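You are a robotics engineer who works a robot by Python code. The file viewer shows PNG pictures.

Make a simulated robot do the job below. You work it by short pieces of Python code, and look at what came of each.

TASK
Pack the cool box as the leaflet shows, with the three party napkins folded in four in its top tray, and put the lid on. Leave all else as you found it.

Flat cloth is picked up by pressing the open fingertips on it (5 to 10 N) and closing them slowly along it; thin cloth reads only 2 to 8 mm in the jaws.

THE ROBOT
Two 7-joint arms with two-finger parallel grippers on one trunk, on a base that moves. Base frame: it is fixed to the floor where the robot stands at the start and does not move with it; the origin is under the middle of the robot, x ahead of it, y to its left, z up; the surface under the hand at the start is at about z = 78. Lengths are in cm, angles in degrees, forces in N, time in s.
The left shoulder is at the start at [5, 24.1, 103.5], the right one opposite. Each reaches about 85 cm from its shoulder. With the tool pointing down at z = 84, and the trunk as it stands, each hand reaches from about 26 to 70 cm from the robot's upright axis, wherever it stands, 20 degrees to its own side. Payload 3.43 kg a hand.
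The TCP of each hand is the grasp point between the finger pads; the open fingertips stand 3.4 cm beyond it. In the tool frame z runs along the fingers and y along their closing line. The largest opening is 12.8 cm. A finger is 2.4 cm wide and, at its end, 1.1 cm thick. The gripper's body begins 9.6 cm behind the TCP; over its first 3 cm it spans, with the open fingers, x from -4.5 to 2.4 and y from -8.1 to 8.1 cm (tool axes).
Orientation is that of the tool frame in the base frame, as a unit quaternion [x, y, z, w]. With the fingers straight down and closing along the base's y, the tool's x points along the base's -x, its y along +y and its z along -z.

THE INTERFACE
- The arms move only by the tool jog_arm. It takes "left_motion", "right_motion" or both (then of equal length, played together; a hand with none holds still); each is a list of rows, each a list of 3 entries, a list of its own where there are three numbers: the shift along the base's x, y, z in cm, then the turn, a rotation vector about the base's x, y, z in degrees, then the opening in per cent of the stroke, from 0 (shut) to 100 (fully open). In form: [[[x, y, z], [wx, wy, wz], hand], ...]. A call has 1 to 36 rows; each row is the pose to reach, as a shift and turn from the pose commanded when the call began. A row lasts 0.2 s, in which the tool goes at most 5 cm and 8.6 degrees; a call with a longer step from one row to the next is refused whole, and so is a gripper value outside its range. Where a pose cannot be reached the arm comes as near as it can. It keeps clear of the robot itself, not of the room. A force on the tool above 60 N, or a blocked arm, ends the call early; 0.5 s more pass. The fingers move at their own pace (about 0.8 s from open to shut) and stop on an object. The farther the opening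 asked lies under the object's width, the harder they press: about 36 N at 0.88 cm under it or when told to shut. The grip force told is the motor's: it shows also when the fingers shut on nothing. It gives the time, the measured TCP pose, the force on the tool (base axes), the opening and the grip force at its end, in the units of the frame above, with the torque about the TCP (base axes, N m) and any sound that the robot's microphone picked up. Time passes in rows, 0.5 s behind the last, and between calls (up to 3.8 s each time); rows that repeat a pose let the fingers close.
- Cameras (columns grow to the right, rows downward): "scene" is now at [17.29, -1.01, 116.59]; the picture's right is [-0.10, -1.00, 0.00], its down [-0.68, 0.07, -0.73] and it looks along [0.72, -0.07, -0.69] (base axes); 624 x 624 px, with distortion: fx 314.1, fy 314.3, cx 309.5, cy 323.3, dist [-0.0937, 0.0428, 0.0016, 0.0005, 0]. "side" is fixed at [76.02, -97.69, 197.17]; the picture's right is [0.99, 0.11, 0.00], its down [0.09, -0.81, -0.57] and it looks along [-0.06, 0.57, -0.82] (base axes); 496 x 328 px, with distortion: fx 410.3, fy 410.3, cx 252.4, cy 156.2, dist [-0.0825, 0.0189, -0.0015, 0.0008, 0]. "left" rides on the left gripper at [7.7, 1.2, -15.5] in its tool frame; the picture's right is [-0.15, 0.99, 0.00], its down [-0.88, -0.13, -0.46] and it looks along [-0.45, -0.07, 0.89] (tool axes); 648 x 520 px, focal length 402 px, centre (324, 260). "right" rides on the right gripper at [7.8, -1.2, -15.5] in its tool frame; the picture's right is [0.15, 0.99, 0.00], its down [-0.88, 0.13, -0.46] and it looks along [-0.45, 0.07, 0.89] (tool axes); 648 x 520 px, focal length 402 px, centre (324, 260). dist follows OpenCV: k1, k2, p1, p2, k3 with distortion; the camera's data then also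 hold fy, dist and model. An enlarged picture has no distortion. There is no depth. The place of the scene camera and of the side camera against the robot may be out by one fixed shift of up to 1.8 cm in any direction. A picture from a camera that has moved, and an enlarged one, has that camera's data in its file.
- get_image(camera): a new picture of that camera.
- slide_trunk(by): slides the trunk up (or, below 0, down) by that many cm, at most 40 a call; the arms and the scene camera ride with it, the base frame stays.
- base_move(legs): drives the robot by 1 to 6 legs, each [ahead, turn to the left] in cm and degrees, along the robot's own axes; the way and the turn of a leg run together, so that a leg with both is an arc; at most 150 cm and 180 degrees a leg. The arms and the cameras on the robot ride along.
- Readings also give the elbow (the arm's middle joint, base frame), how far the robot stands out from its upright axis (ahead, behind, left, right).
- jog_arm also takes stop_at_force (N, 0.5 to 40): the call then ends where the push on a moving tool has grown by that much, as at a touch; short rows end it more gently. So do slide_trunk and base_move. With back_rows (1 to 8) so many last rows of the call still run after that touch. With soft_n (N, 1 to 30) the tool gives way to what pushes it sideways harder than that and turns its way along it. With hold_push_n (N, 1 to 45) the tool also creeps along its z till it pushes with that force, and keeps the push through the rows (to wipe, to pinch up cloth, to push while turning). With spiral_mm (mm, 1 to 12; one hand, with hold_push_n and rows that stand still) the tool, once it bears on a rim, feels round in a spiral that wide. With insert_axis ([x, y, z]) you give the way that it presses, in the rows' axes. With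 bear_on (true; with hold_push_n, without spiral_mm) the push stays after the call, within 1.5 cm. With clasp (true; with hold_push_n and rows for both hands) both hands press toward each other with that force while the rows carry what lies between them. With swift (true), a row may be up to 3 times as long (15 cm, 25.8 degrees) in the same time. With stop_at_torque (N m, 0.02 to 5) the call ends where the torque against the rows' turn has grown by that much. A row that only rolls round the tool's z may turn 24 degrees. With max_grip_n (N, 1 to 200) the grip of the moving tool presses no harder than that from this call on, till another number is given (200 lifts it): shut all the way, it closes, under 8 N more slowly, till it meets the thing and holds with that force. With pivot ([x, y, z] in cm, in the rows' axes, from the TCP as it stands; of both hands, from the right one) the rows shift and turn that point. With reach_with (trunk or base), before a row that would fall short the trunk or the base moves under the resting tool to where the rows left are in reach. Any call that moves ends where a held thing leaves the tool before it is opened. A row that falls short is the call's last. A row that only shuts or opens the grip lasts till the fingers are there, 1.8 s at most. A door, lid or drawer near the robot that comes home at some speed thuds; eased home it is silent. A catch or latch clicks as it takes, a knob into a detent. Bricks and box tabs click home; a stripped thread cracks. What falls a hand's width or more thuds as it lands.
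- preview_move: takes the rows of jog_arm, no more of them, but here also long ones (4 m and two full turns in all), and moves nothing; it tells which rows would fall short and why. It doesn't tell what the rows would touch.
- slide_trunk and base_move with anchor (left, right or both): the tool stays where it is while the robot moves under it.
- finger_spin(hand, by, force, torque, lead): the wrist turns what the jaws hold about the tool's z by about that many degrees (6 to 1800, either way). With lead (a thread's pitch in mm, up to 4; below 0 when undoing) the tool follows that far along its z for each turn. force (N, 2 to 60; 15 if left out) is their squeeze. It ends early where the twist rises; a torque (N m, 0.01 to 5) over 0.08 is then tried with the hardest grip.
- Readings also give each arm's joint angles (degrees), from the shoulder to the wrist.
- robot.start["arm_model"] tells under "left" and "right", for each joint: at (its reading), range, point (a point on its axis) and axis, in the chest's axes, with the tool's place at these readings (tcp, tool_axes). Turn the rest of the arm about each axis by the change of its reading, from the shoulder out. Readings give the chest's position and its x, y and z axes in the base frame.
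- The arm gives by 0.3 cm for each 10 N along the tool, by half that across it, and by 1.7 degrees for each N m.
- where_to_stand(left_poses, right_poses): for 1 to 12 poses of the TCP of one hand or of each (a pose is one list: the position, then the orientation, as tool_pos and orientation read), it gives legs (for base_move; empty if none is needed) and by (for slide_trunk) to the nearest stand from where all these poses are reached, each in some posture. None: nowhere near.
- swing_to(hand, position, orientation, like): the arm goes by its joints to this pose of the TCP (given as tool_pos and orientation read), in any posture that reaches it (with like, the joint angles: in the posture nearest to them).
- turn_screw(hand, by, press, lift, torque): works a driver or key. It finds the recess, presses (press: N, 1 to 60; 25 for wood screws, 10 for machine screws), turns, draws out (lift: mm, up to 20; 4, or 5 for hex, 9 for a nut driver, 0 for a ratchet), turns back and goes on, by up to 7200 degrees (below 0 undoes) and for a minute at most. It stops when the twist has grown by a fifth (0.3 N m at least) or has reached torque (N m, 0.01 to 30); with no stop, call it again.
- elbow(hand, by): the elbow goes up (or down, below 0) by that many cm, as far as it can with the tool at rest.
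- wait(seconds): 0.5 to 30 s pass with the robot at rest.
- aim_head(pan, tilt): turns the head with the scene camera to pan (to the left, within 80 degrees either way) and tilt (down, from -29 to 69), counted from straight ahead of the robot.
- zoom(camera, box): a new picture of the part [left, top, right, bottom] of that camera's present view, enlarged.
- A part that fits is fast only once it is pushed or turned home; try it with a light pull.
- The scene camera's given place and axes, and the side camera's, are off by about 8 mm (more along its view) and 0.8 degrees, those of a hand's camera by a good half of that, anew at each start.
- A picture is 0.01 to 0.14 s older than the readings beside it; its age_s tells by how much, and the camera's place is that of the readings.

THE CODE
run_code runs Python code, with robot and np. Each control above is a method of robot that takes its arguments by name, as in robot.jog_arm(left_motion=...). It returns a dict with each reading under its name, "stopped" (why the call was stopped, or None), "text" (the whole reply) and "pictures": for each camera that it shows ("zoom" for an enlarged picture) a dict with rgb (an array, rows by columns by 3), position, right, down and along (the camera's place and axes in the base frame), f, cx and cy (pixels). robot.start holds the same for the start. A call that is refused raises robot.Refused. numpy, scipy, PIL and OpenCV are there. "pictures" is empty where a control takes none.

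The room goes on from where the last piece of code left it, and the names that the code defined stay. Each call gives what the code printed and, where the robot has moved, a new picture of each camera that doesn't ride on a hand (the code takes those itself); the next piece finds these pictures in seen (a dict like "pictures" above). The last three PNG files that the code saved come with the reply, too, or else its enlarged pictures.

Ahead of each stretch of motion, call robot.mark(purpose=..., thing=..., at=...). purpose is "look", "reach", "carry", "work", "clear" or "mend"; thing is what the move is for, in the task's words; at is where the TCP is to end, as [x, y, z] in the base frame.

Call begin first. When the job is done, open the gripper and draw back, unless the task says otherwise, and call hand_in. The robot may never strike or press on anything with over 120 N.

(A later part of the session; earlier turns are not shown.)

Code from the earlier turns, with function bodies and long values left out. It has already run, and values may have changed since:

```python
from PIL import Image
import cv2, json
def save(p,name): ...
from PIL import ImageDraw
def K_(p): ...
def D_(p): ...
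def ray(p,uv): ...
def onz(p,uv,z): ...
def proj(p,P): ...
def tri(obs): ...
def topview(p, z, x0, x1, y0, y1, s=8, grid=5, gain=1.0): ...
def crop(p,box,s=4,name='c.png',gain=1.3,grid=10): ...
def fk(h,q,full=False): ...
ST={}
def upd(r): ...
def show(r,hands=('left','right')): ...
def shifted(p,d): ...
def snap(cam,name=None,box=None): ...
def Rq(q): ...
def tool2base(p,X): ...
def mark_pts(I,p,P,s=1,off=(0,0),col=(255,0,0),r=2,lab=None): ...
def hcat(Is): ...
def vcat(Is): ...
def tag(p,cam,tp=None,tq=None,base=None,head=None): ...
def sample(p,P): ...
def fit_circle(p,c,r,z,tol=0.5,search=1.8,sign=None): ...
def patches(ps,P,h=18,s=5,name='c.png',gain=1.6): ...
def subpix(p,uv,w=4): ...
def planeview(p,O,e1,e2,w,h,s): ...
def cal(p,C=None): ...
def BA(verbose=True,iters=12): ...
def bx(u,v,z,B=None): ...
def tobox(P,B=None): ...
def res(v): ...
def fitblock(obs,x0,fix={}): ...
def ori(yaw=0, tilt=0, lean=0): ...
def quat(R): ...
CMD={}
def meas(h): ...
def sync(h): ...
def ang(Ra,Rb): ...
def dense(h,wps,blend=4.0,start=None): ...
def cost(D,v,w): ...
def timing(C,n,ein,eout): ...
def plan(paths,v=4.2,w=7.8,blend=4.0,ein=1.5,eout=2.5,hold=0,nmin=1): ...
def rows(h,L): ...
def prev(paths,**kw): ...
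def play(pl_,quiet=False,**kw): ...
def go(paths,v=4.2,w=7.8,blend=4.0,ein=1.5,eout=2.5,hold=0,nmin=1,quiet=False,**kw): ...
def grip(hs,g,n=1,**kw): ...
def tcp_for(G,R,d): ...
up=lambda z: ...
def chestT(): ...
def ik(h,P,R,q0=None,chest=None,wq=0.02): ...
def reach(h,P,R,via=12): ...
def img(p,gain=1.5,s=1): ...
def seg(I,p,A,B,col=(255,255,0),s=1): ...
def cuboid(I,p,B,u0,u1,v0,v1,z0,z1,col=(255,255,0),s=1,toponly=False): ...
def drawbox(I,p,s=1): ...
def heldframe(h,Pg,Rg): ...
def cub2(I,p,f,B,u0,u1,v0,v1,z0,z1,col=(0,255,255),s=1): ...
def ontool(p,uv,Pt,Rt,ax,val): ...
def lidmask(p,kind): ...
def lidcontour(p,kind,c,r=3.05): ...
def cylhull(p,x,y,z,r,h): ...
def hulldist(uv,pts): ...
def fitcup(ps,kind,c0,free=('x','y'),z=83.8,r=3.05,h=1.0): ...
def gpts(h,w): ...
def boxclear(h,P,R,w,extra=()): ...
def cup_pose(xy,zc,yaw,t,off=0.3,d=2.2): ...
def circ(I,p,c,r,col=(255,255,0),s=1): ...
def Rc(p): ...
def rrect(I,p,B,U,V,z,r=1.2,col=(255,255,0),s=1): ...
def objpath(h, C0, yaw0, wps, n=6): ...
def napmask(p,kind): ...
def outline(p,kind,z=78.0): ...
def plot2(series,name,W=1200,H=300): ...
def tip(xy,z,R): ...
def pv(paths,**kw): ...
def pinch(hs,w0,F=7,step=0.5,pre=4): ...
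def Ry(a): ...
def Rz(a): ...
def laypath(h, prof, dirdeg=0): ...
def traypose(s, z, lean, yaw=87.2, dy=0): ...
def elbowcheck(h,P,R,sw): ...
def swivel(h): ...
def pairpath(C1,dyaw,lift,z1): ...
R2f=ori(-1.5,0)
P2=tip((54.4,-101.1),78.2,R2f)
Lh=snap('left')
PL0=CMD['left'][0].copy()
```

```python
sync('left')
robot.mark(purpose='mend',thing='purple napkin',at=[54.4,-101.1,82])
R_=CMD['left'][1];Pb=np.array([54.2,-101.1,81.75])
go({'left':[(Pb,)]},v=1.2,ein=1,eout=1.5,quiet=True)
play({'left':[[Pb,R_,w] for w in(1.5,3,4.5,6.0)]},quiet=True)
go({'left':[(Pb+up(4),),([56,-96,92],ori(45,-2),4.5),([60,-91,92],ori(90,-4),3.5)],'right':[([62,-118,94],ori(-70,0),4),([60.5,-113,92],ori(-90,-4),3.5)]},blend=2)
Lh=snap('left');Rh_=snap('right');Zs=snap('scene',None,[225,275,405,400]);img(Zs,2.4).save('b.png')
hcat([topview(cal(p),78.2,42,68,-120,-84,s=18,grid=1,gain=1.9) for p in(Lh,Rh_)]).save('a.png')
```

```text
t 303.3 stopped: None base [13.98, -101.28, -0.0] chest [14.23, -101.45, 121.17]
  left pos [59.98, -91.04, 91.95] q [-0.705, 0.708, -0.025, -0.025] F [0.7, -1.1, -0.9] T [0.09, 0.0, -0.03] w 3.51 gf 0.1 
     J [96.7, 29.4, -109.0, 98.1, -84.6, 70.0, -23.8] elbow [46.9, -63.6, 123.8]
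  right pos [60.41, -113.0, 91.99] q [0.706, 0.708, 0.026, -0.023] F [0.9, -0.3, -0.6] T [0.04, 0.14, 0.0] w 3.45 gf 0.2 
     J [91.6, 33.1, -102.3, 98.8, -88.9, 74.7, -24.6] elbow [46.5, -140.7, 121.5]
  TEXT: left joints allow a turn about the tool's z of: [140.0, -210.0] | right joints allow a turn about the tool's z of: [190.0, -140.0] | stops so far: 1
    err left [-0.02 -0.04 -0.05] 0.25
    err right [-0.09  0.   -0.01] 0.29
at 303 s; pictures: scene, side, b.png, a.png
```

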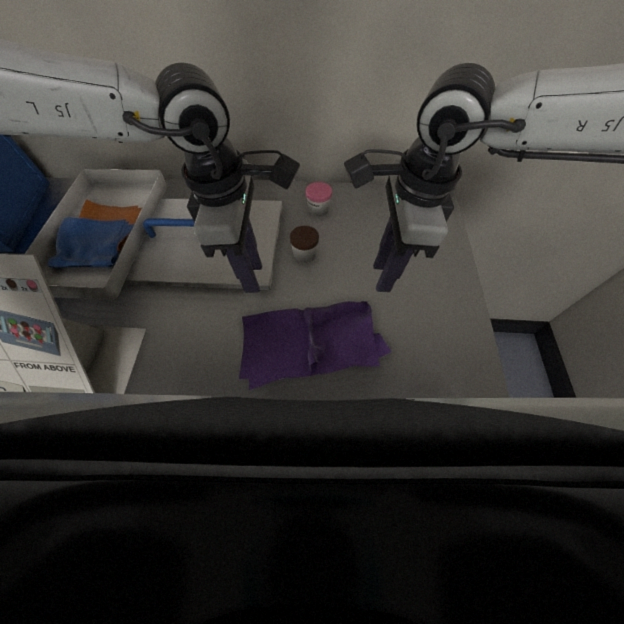

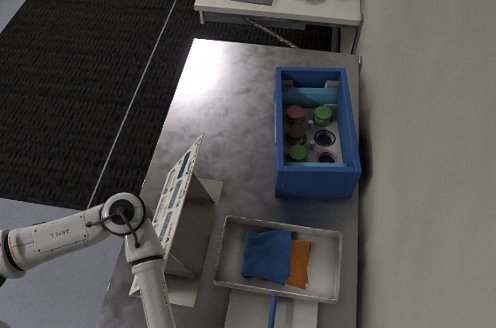

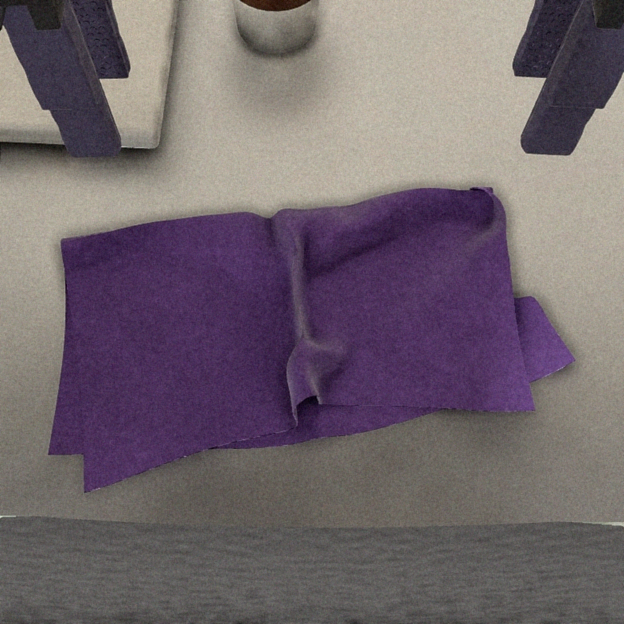

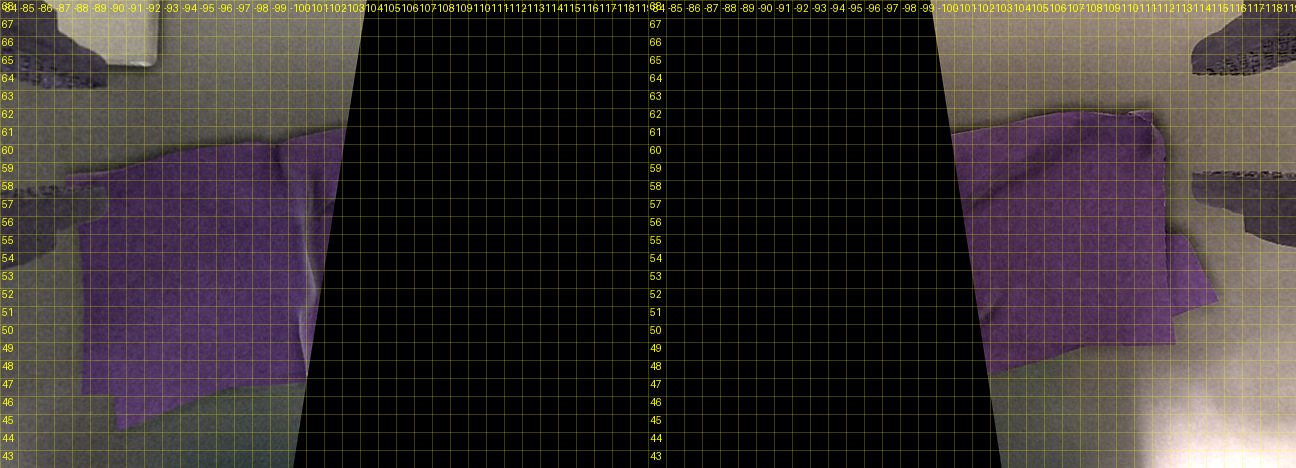

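```python
import inspect
ps=snap('scene'); pl=snap('left'); pr=snap('right')
print(meas('left'),meas('right'))
```

```text
(array([ 59.98, -91.04,  91.95]), array([[-0.  , -1.  , -0.  ],
       [-1.  ,  0.  , -0.07],
       [ 0.07, -0.  , -1.  ]])) (array([  60.41, -113.  ,   91.99]), array([[-0.  ,  1.  ,  0.  ],
       [ 1.  ,  0.  ,  0.07],
       [ 0.07,  0.  , -1.  ]]))
at 303 s; pictures: none, as the robot has not moved
```

```python
img(ps,1.3,1.5).save('a.png')
hcat([img(pl,1.4,1),img(pr,1.4,1)]).save('b.png')
hcat([topview(cal(p),78.2,38,72,-122,-80,s=13,grid=5,gain=1.6) for p in(ps,pl,pr)]).save('c.png')
```

```text
Traceback (most recent call last):
  File "code101", line 1, in <module>
    img(ps,1.3,1.5).save('a.png')
    ~~~^^^^^^^^^^^^
  File "code27", line 4, in img
    return I.resize((I.size[0]*s,I.size[1]*s),Image.BICUBIC) if s!=1 else I
           ~~~~~~~~^^^^^^^^^^^^^^^^^^^^^^^^^^^^^^^^^^^^^^^^^
TypeError: 'float' object cannot be interpreted as an integer
at 303 s; pictures: none, as the robot has not moved
```

```python
img(ps,1.3,2).save('a.png')
hcat([img(pl,1.4,1),img(pr,1.4,1)]).save('b.png')
hcat([topview(cal(p),78.2,38,72,-122,-80,s=13,grid=5,gain=1.6) for p in(ps,pl,pr)]).save('c.png')
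```

```text
at 303 s; pictures: a.png, b.png, c.png
```

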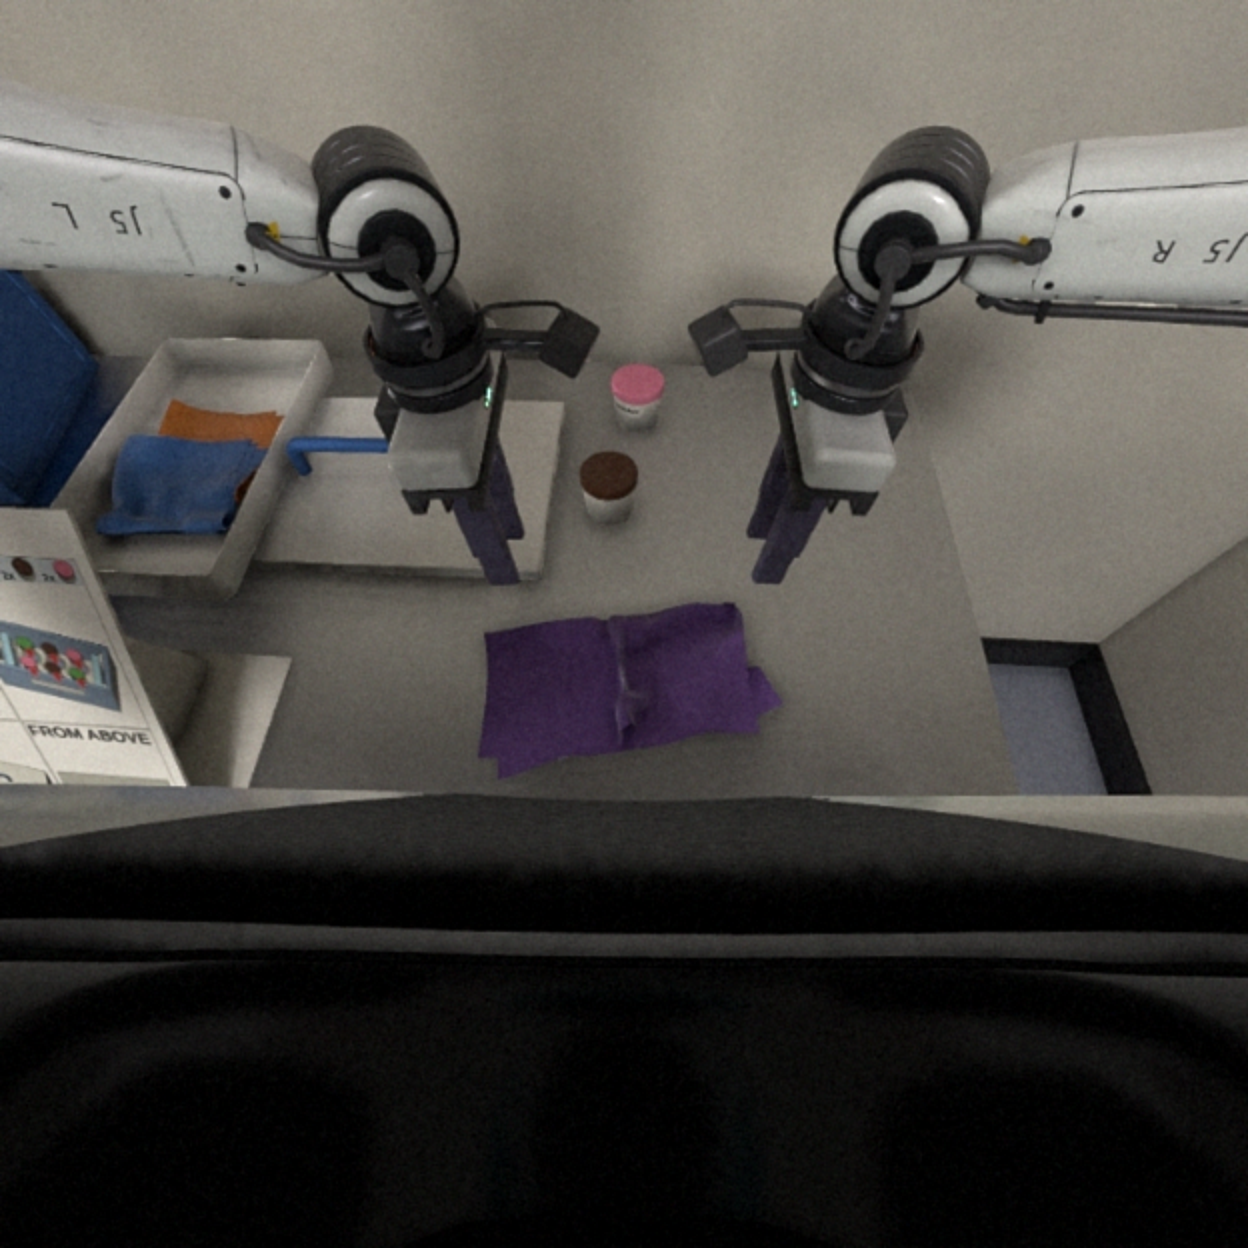

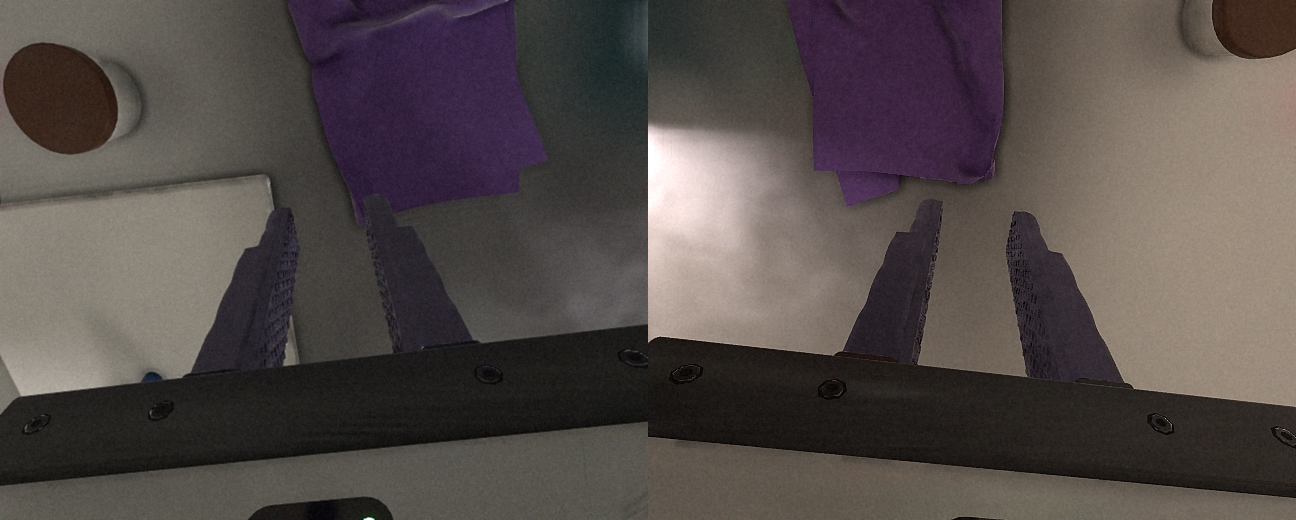

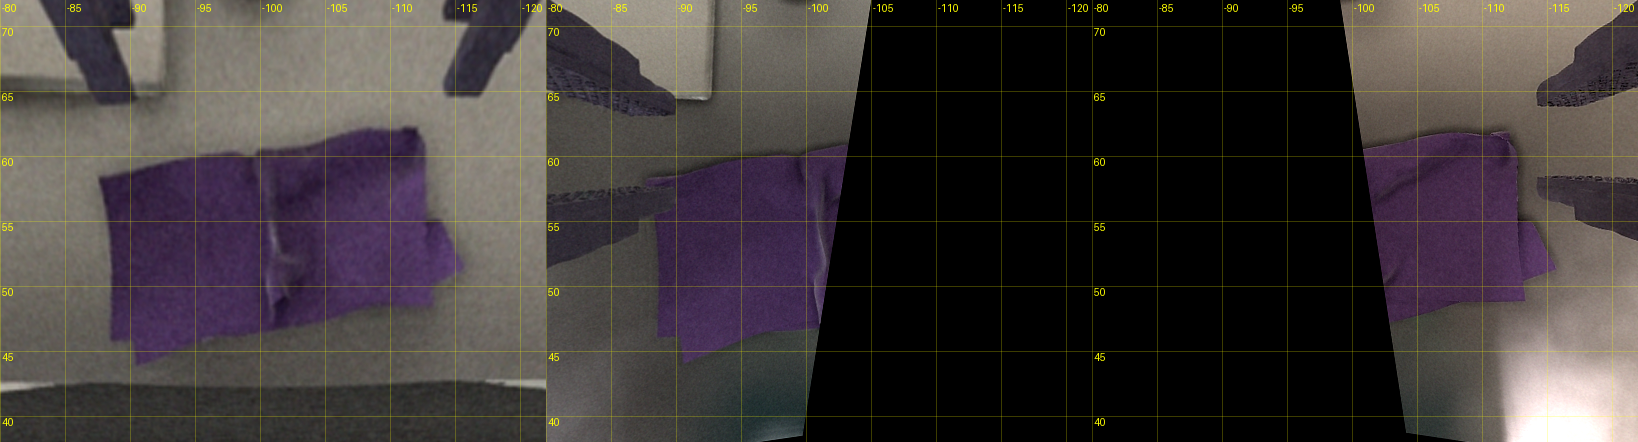

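```python
zr=snap('right',box=[130,0,400,216]); zl=snap('left',box=[280,0,570,232]); zs=snap('scene',box=[225,260,405,440])
img(zr,2.0,1).save('a.png');img(zl,2.0,1).save('b.png');img(zs,2.0,1).save('c.png')
print(zr['rgb'].shape)
```

```text
(520, 648, 3)
at 303 s; pictures: a.png, b.png, c.png
```

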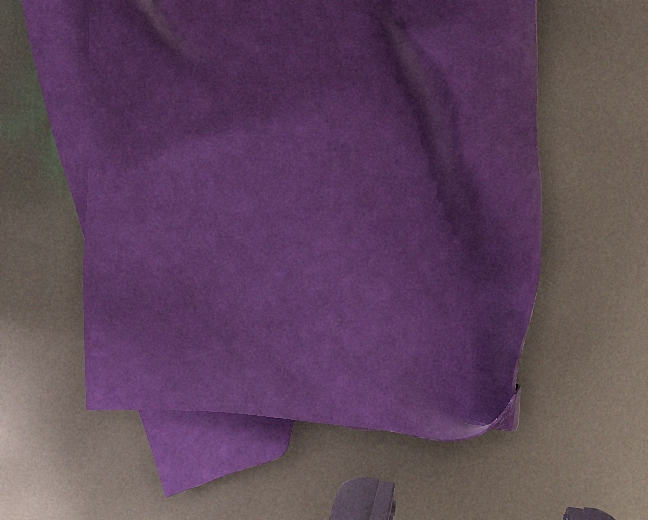

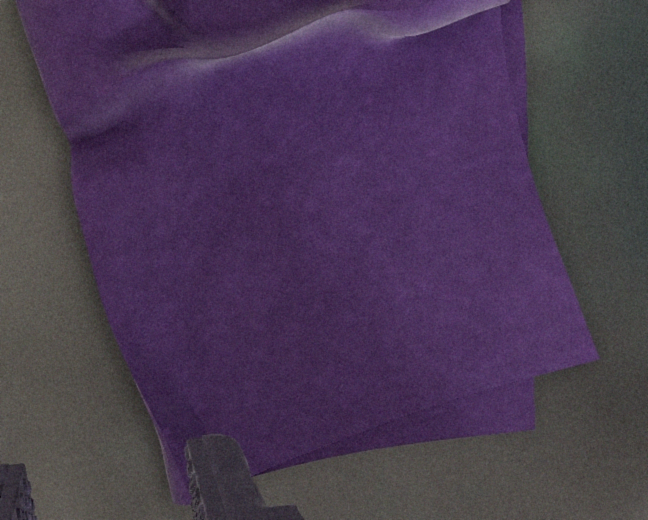

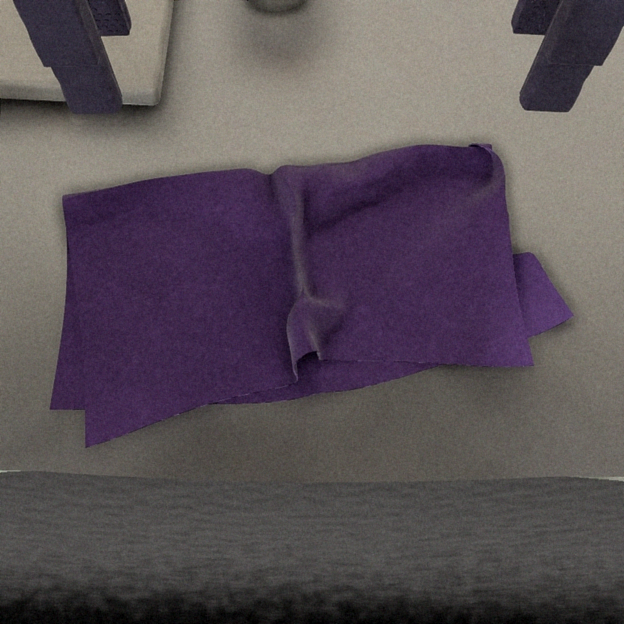

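```python
RL=ori(98,-6);RR=ori(-82,-6)
PL=tip((58.5,-90.3),78.65,RL);PR=tip((61.25,-109.2),78.65,RR)
paths={'left':[(PL+up(3),RL,4.0),(PL,RL,4.0)],'right':[(PR+up(3),RR,4.0),(PR,RR,4.0)]}
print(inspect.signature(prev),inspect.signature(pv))
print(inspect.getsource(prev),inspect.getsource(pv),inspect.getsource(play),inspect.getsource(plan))
```

```text
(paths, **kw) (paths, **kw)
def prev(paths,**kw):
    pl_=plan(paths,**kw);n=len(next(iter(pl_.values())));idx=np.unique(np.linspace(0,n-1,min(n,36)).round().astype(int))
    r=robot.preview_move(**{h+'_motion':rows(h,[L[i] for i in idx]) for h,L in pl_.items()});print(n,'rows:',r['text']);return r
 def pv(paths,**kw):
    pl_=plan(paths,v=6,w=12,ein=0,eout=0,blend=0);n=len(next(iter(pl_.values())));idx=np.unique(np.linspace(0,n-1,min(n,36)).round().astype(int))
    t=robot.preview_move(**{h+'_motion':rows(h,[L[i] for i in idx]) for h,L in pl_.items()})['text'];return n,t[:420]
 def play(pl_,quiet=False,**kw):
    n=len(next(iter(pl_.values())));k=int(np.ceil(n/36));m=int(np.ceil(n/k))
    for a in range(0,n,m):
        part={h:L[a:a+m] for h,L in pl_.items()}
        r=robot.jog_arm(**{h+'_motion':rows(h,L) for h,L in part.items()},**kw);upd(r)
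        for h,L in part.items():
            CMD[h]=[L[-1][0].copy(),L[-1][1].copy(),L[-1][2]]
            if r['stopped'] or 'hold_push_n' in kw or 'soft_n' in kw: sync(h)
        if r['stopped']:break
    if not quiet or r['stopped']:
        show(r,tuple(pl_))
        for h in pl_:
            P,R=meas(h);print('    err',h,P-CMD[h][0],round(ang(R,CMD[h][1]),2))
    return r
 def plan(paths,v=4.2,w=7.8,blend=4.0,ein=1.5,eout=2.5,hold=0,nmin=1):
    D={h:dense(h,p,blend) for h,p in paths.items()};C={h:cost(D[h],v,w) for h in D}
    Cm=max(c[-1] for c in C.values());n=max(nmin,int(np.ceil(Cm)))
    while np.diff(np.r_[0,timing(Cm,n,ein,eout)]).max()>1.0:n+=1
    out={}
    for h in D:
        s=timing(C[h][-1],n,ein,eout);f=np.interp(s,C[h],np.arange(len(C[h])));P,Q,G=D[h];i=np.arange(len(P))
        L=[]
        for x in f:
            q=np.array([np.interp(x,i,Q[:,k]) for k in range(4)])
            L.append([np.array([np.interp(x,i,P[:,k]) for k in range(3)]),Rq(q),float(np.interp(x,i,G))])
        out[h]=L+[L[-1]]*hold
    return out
at 303 s; pictures: none, as the robot has not moved
```

```python
n,t=pv(paths);print(n,t)
if 'short' not in t.split('.')[0] or 'No row' in t or 'no row' in t:
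    pass
```

```text
2 every row is in reach
at 303 s; pictures: scene, side
```

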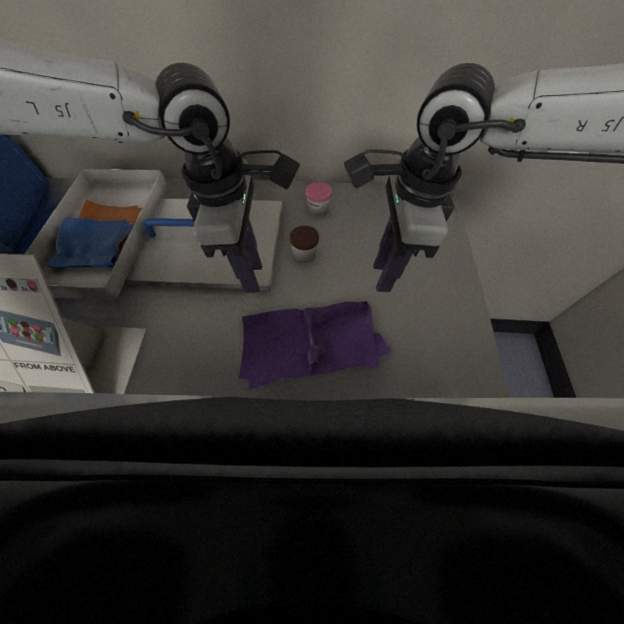

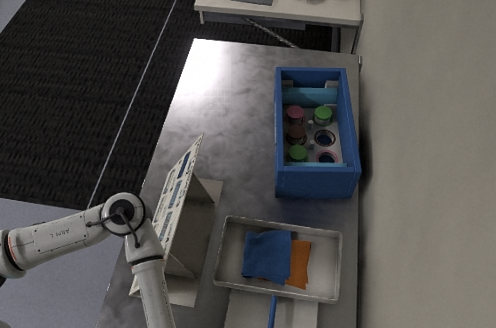

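```python
robot.mark(purpose='mend',thing='purple napkin',at=[float(v) for v in PL])
r=go(paths,v=3.0)
pl=snap('left');pr=snap('right')
hcat([img(pl,1.8,1),img(pr,1.8,1)]).save('b.png')
```

```text
t 305.0 stopped: None base [13.98, -101.28, -0.0] chest [14.23, -101.44, 121.38]
  left pos [58.42, -90.01, 81.99] q [0.751, -0.658, 0.04, 0.034] F [0.9, -1.7, 0.0] T [0.32, 0.11, 0.08] w 3.9 gf 0.0 
     J [86.5, 30.1, -115.0, 97.3, -95.5, 58.1, -14.0] elbow [46.7, -63.2, 118.9]
  right pos [61.25, -109.63, 81.99] q [0.655, 0.753, 0.039, -0.039] F [-0.5, 0.0, -1.2] T [0.0, -0.02, 0.05] w 4.05 gf 0.0 
     J [80.1, 25.3, -105.3, 87.2, -95.1, 64.7, -34.3] elbow [47.8, -136.9, 115.9]
  TEXT: left joints allow a turn about the tool's z of: [150.0, -190.0] | right joints allow a turn about the tool's z of: [210.0, -130.0] | stops so far: 1
    err left [-0.03 -0.06 -0.04] 0.45
    err right [-0.05 -0.08 -0.04] 0.54
at 305 s; pictures: scene, side, b.png
```

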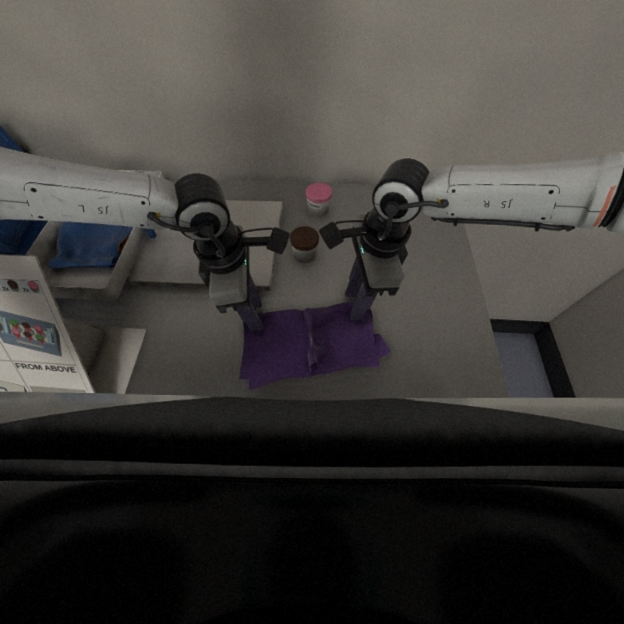

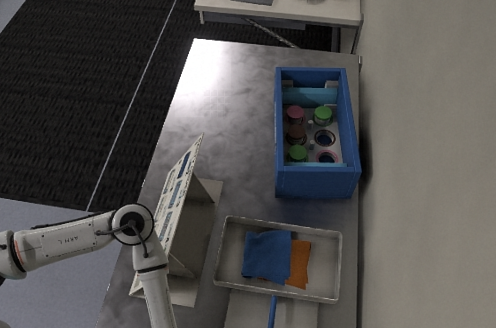

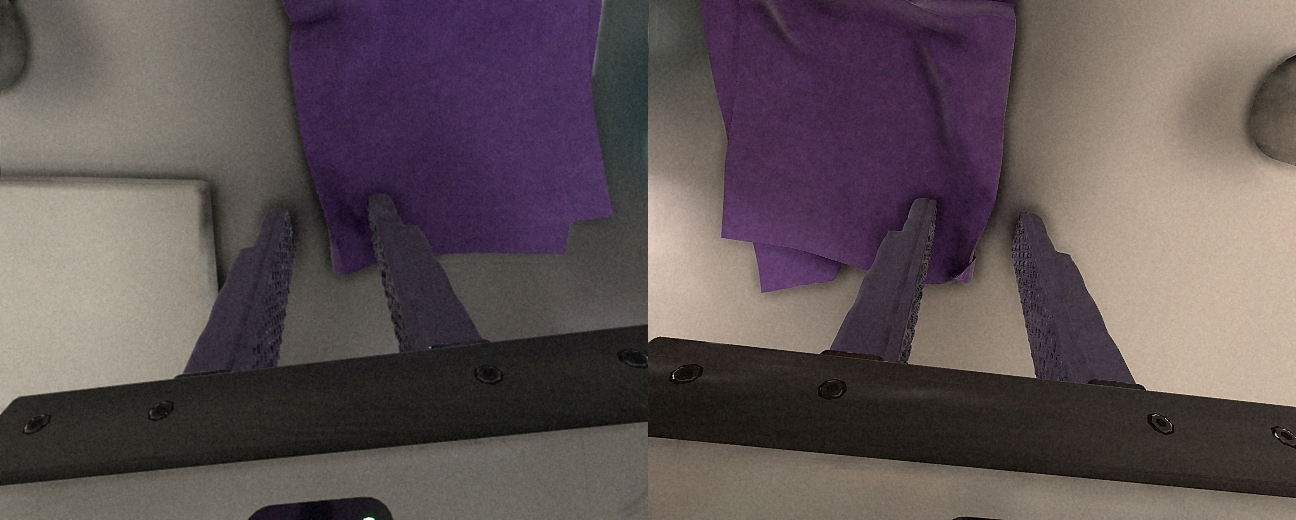

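```python
robot.mark(purpose='mend',thing='purple napkin',at=[float(v) for v in PL-up(0.5)])
r=pinch(['left','right'],4.0,F=8.5,step=0.4,pre=5)
pl=snap('left');pr=snap('right')
hcat([img(pl,1.8,1),img(pr,1.8,1)]).save('b.png')
```

```text
t 312.9 stopped: None base [13.98, -101.28, -0.0] chest [14.11, -101.45, 121.38]
  left pos [58.46, -90.2, 81.64] q [0.75, -0.659, 0.039, 0.035] F [-1.2, -1.3, 9.6] T [0.2, 0.0, -0.04] w 0.36 gf 4.7 
     J [85.7, 29.6, -114.7, 96.3, -95.4, 58.1, -14.7] elbow [46.69, -63.4, 118.5]
  right pos [61.33, -109.4, 81.74] q [0.653, 0.756, 0.04, -0.037] F [-0.3, 0.0, 8.3] T [-0.1, -0.08, -0.15] w 0.78 gf 17.5 
     J [79.7, 24.7, -105.4, 86.5, -95.5, 64.5, -34.6] elbow [47.8, -136.6, 115.7]
  TEXT: left joints allow a turn about the tool's z of: [150.0, -190.0] | right joints allow a turn about the tool's z of: [210.0, -130.0] | stops so far: 1
    err left [0. 0. 0.] 0.0
    err right [0. 0. 0.] 0.0
at 313 s; pictures: scene, side, b.png
```

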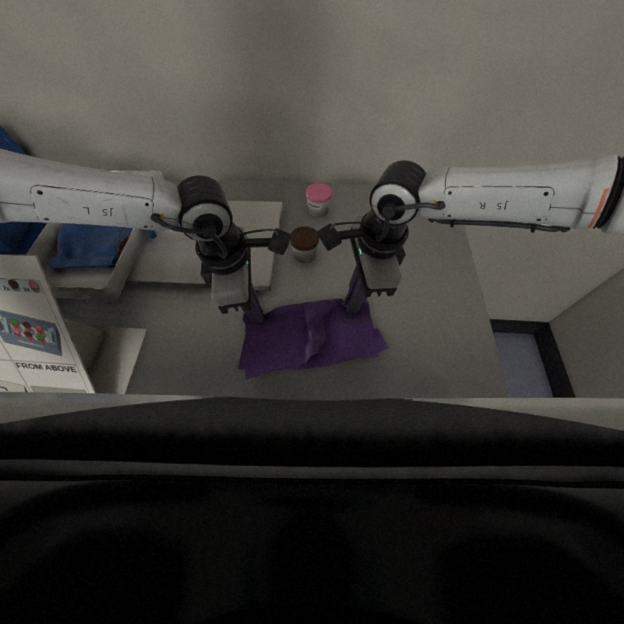

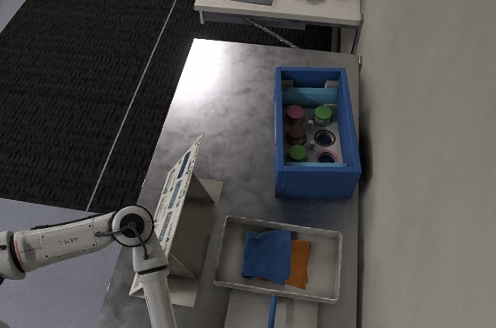

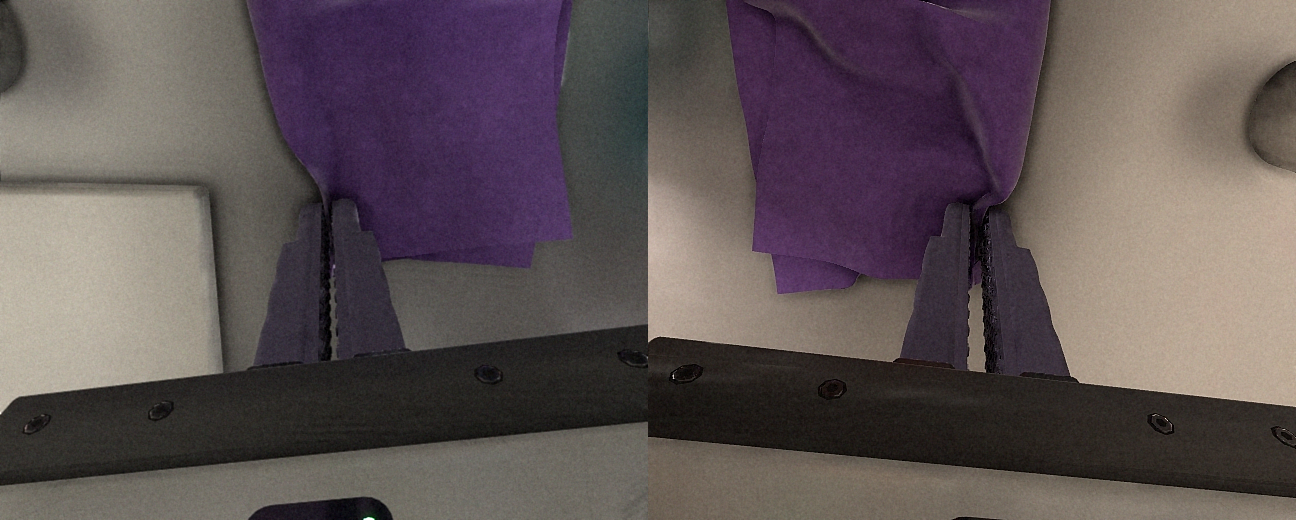

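```python
d=CMD['left'][0]-CMD['right'][0];d[2]=0;d/=np.linalg.norm(d)
L0=CMD['left'][0].copy();Rr0=CMD['right'][0].copy()
back=np.array([-13.5,-1.0,0])
paths={'left':[(L0+up(5)+0.4*d+0.1*back,),(L0+up(14.8)+0.7*d+back,)],'right':[(Rr0+up(5)-0.4*d+0.1*back,),(Rr0+up(14.8)-0.7*d+back,)]}
print(pv(paths))
robot.mark(purpose='mend',thing='purple napkin',at=[float(v) for v in paths['left'][-1][0]])
r=go(paths,v=2.0)
pl=snap('left');pr=snap('right')
hcat([img(pl,1.8,1),img(pr,1.8,1)]).save('b.png')
zs=snap('scene',box=[200,220,420,440]);img(zs,2.0,1).save('c.png')
```

```text
(4, 'every row is in reach')
t 315.8 stopped: None base [13.98, -101.28, -0.0] chest [14.25, -101.43, 121.04]
  left pos [44.84, -90.38, 96.02] q [0.751, -0.658, 0.039, 0.035] F [4.0, -2.0, -2.5] T [0.34, 0.62, -0.15] w 0.18 gf 35.9 
     J [103.8, 40.0, -107.5, 133.8, -89.2, 70.7, 9.5] elbow [43.4, -58.7, 126.4]
  right pos [47.81, -111.17, 96.06] q [0.653, 0.755, 0.037, -0.039] F [1.1, 1.3, -0.7] T [-0.16, 0.25, -0.08] w 0.18 gf 35.7 
     J [95.8, 39.0, -99.2, 126.4, -88.8, 76.7, -11.0] elbow [44.7, -143.4, 123.3]
  TEXT: left joints allow a turn about the tool's z of: [180.0, -160.0] | right joints allow a turn about the tool's z of: [180.0, -160.0] | stops so far: 1
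    err left [-0.02  0.13 -0.42] 0.16
    err right [-0.12 -0.08 -0.48] 0.42
at 316 s; pictures: scene, side, b.png, c.png
```

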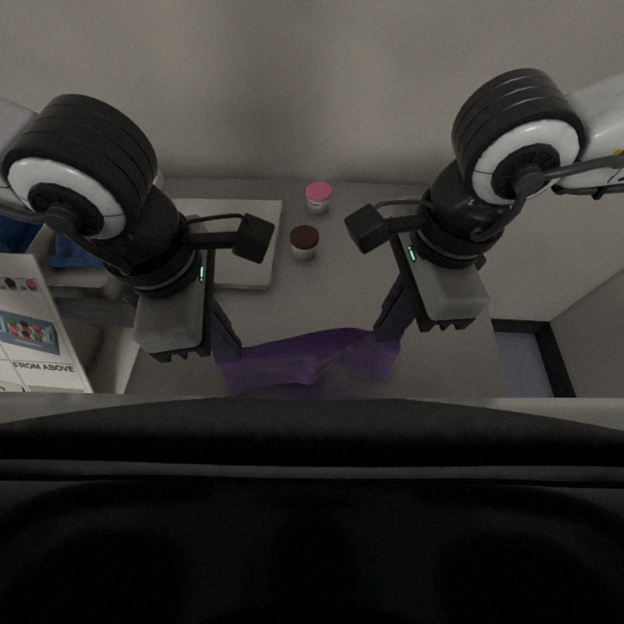

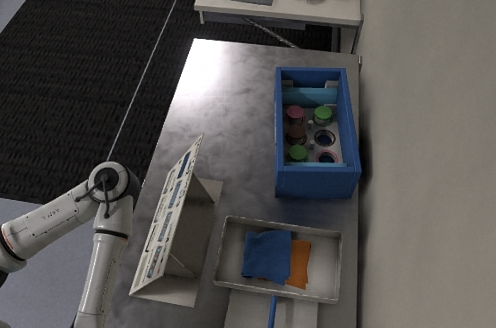

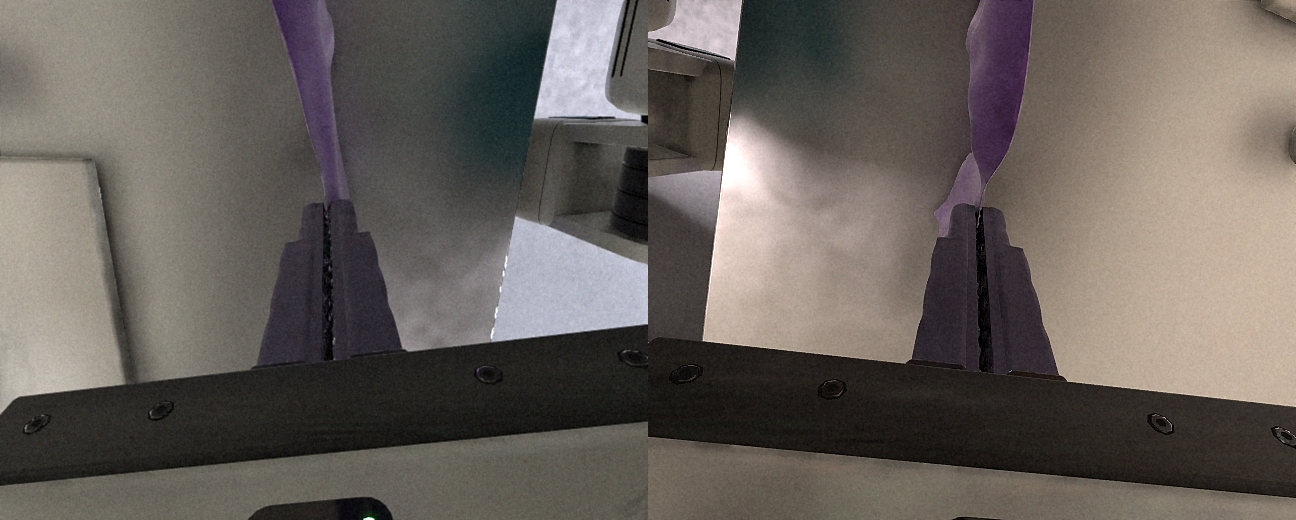

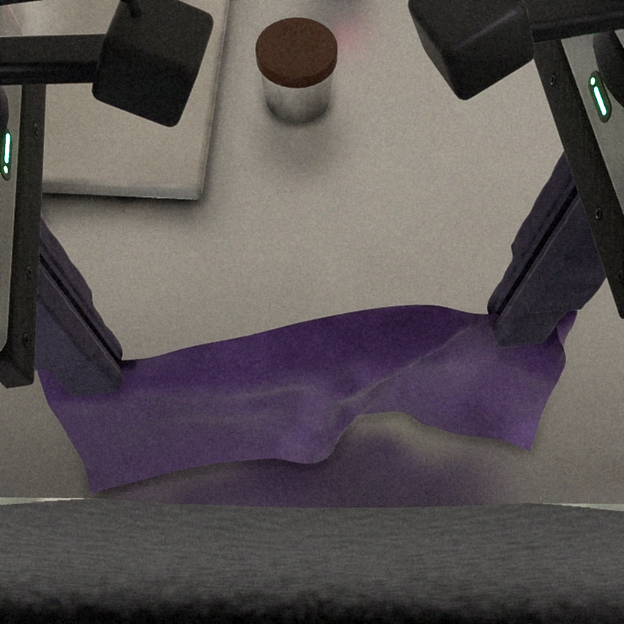

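```python
sync('left');sync('right')
TL=CMD['left'][0]+3.4*CMD['left'][1][:,2];TR=CMD['right'][0]+3.4*CMD['right'][1][:,2]
print(TL,TR,np.linalg.norm(TL-TR))
def planeview(p,O,ex,ey,a0,a1,b0,b1,s=20,gain=2,grid=2):
    H=int((b1-b0)*s);W=int((a1-a0)*s)
    jj,ii=np.meshgrid(np.arange(W),np.arange(H))
    P=O+np.outer((a0+jj/s).ravel(),ex)+np.outer((b1-ii/s).ravel(),ey)
    uv=proj(p,P).astype(np.float32)
    im=cv2.remap(p['rgb'],uv[:,0].reshape(H,W),uv[:,1].reshape(H,W),cv2.INTER_CUBIC)
    I=Image.fromarray(np.clip(im.astype(float)*gain,0,255).astype(np.uint8));dr=ImageDraw.Draw(I,'RGBA')
    for a in np.arange(np.ceil(a0/grid)*grid,a1,grid):
        dr.line([((a-a0)*s,0),((a-a0)*s,H)],fill=(255,255,0,50));dr.text(((a-a0)*s+2,2),'%g'%a,fill=(255,255,0,255))
    for b in np.arange(np.ceil(b0/grid)*grid,b1,grid):
        dr.line([(0,(b1-b)*s),(W,(b1-b)*s)],fill=(255,255,0,50));dr.text((2,(b1-b)*s),'%g'%b,fill=(255,255,0,255))
    return I
ex=(TR-TL);ex[2]=0;ex/=np.linalg.norm(ex)
planeview(cal(zs),TL,ex,np.array([0,0,1.]),-8,28,-17,4).save('a.png')
z2=snap('right',box=[200,0,480,260]);z3=snap('left',box=[200,0,480,260])
hcat([img(z3,1.8,1),img(z2,1.8,1)]).save('b.png')
```

```text
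[ 44.88 -90.73  92.64] [  47.77 -110.81   92.68] 20.28050334293139
at 317 s; pictures: a.png, b.png
```

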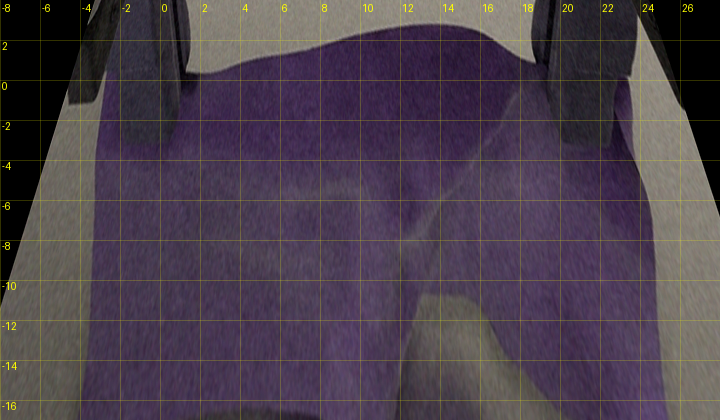

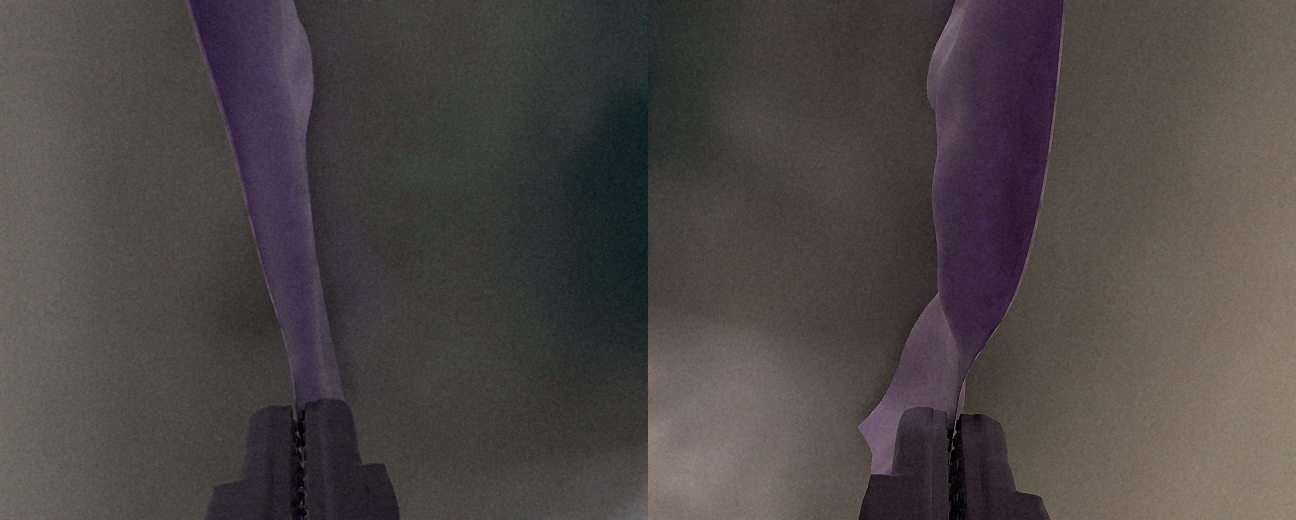

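```python
paths={'left':[(CMD['left'][0]-0.7*ex,)],'right':[(CMD['right'][0]+0.7*ex,)]}
robot.mark(purpose='mend',thing='purple napkin',at=[float(v) for v in paths['left'][-1][0]])
r=go(paths,v=0.5)
z2=snap('right');z3=snap('left')
hcat([img(z3,1.8,1),img(z2,1.8,1)]).save('b.png')
zs=snap('scene',box=[200,220,420,440]);img(zs,2.0,1).save('c.png')
```

```text
t 318.0 stopped: None base [13.98, -101.28, -0.0] chest [14.24, -101.44, 121.04]
  left pos [44.79, -89.97, 96.04] q [0.749, -0.659, 0.044, 0.038] F [3.6, -9.1, -2.1] T [0.24, 0.26, -0.11] w 0.18 gf 36.4 
     J [103.7, 41.7, -107.6, 134.7, -89.6, 70.2, 8.6] elbow [42.9, -58.0, 126.2]
  right pos [47.88, -111.65, 96.06] q [0.652, 0.756, 0.04, -0.043] F [-0.6, 6.1, -0.1] T [0.19, 0.23, -0.04] w 0.18 gf 35.6 
     J [95.6, 40.4, -99.2, 126.8, -88.7, 76.4, -12.2] elbow [44.3, -144.0, 123.1]
  TEXT: left joints allow a turn about the tool's z of: [180.0, -160.0] | right joints allow a turn about the tool's z of: [180.0, -160.0] | stops so far: 1
    err left [ 0.05 -0.28  0.02] 0.71
    err right [-0.03  0.21 -0.  ] 0.59
at 318 s; pictures: scene, side, b.png, c.png
```

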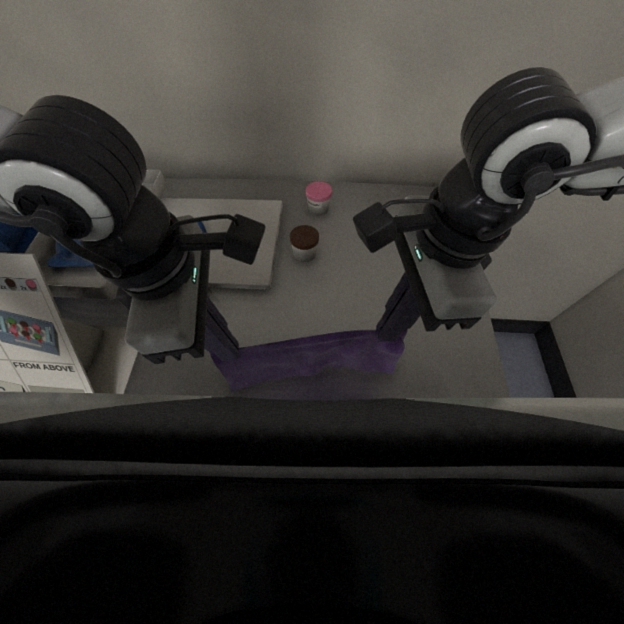

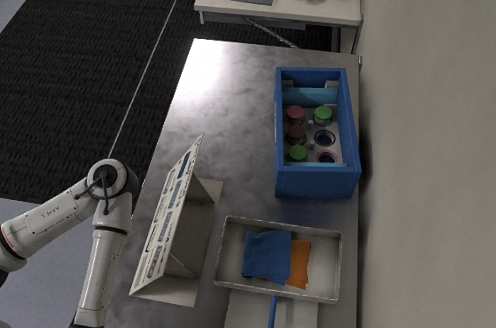

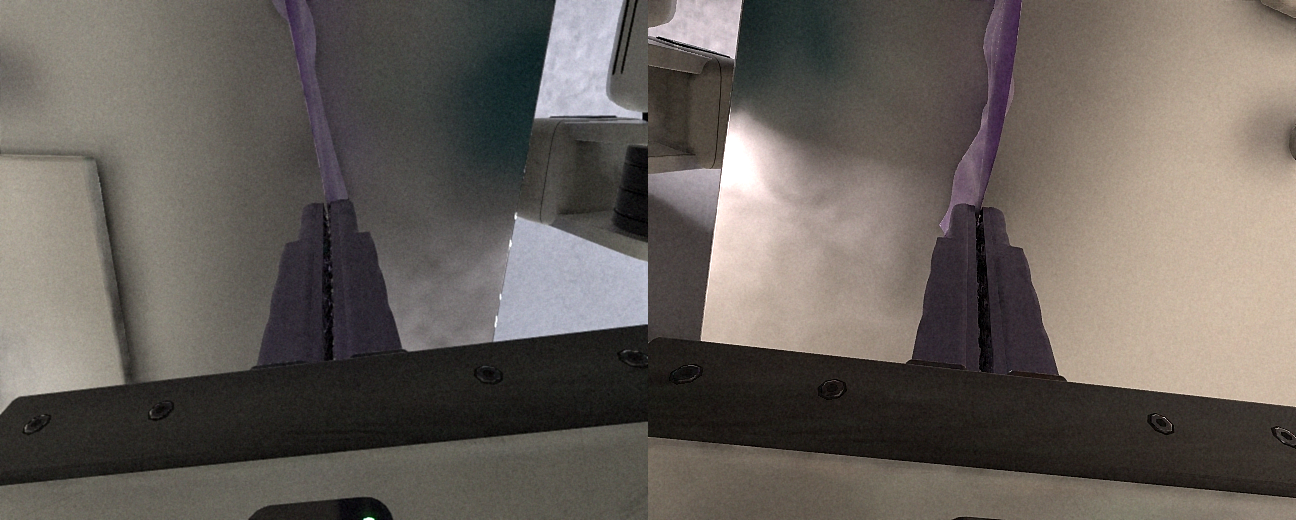

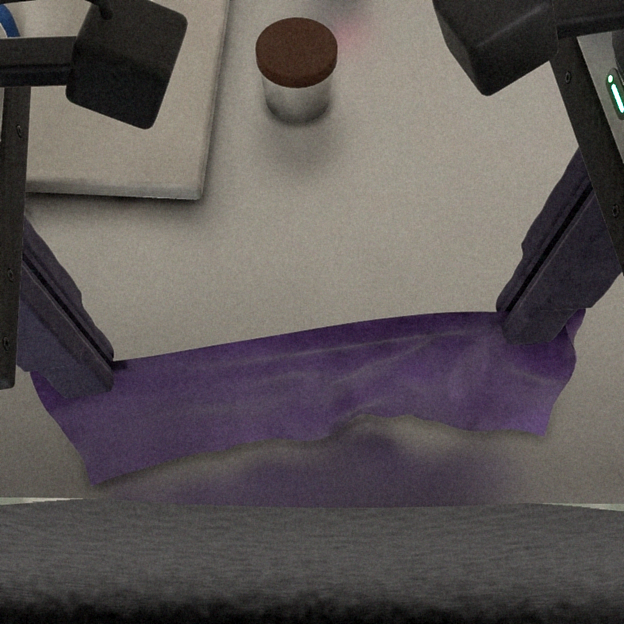

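```python
prof=[(1.2,89.6,1),(4.7,86.4,5),(8.5,83.0,11),(12.3,80.0,17),(14.2,78.95,20)]
paths={h:[(P+sg*0.32*ex,R) for P,R in laypath(h,prof,8)] for h,sg in(('left',1),('right',-1))}
print(pv(paths),paths['left'][-1][0],paths['right'][-1][0])
robot.mark(purpose='mend',thing='purple napkin',at=[float(v) for v in paths['left'][-1][0]])
r=go(paths,v=1.3,w=3)
z2=snap('right');z3=snap('left')
hcat([img(z3,1.8,1),img(z2,1.8,1)]).save('b.png')
zs=snap('scene',box=[210,220,430,440]);img(zs,2.0,1).save('c.png')
```

```text
(4, 'every row is in reach') [ 59.99 -87.87  82.13] [  63.07 -109.41   82.13]
t 322.5 stopped: None base [13.98, -101.28, -0.0] chest [14.22, -101.44, 121.14]
  left pos [60.0, -87.96, 82.09] q [0.745, -0.641, -0.073, 0.168] F [0.7, -4.0, 0.5] T [0.09, -0.15, 0.09] w 0.18 gf 35.6 
     J [80.7, 25.6, -107.5, 71.3, -70.5, 74.5, -41.4] elbow [47.3, -65.5, 115.9]
  right pos [63.04, -109.39, 82.18] q [0.652, 0.736, -0.095, -0.153] F [-1.6, 2.6, 2.0] T [0.0, -0.22, -0.11] w 0.18 gf 35.7 
     J [76.6, 10.3, -100.4, 52.0, -76.2, 84.9, -56.7] elbow [49.3, -129.0, 113.6]
  TEXT: left joints allow a turn about the tool's z of: [130.0, -230.0] | right joints allow a turn about the tool's z of: [230.0, -110.0] | stops so far: 1
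    err left [ 0.01 -0.09 -0.04] 0.33
    err right [-0.03  0.02  0.05] 0.3
at 322 s; pictures: scene, side, b.png, c.png
```

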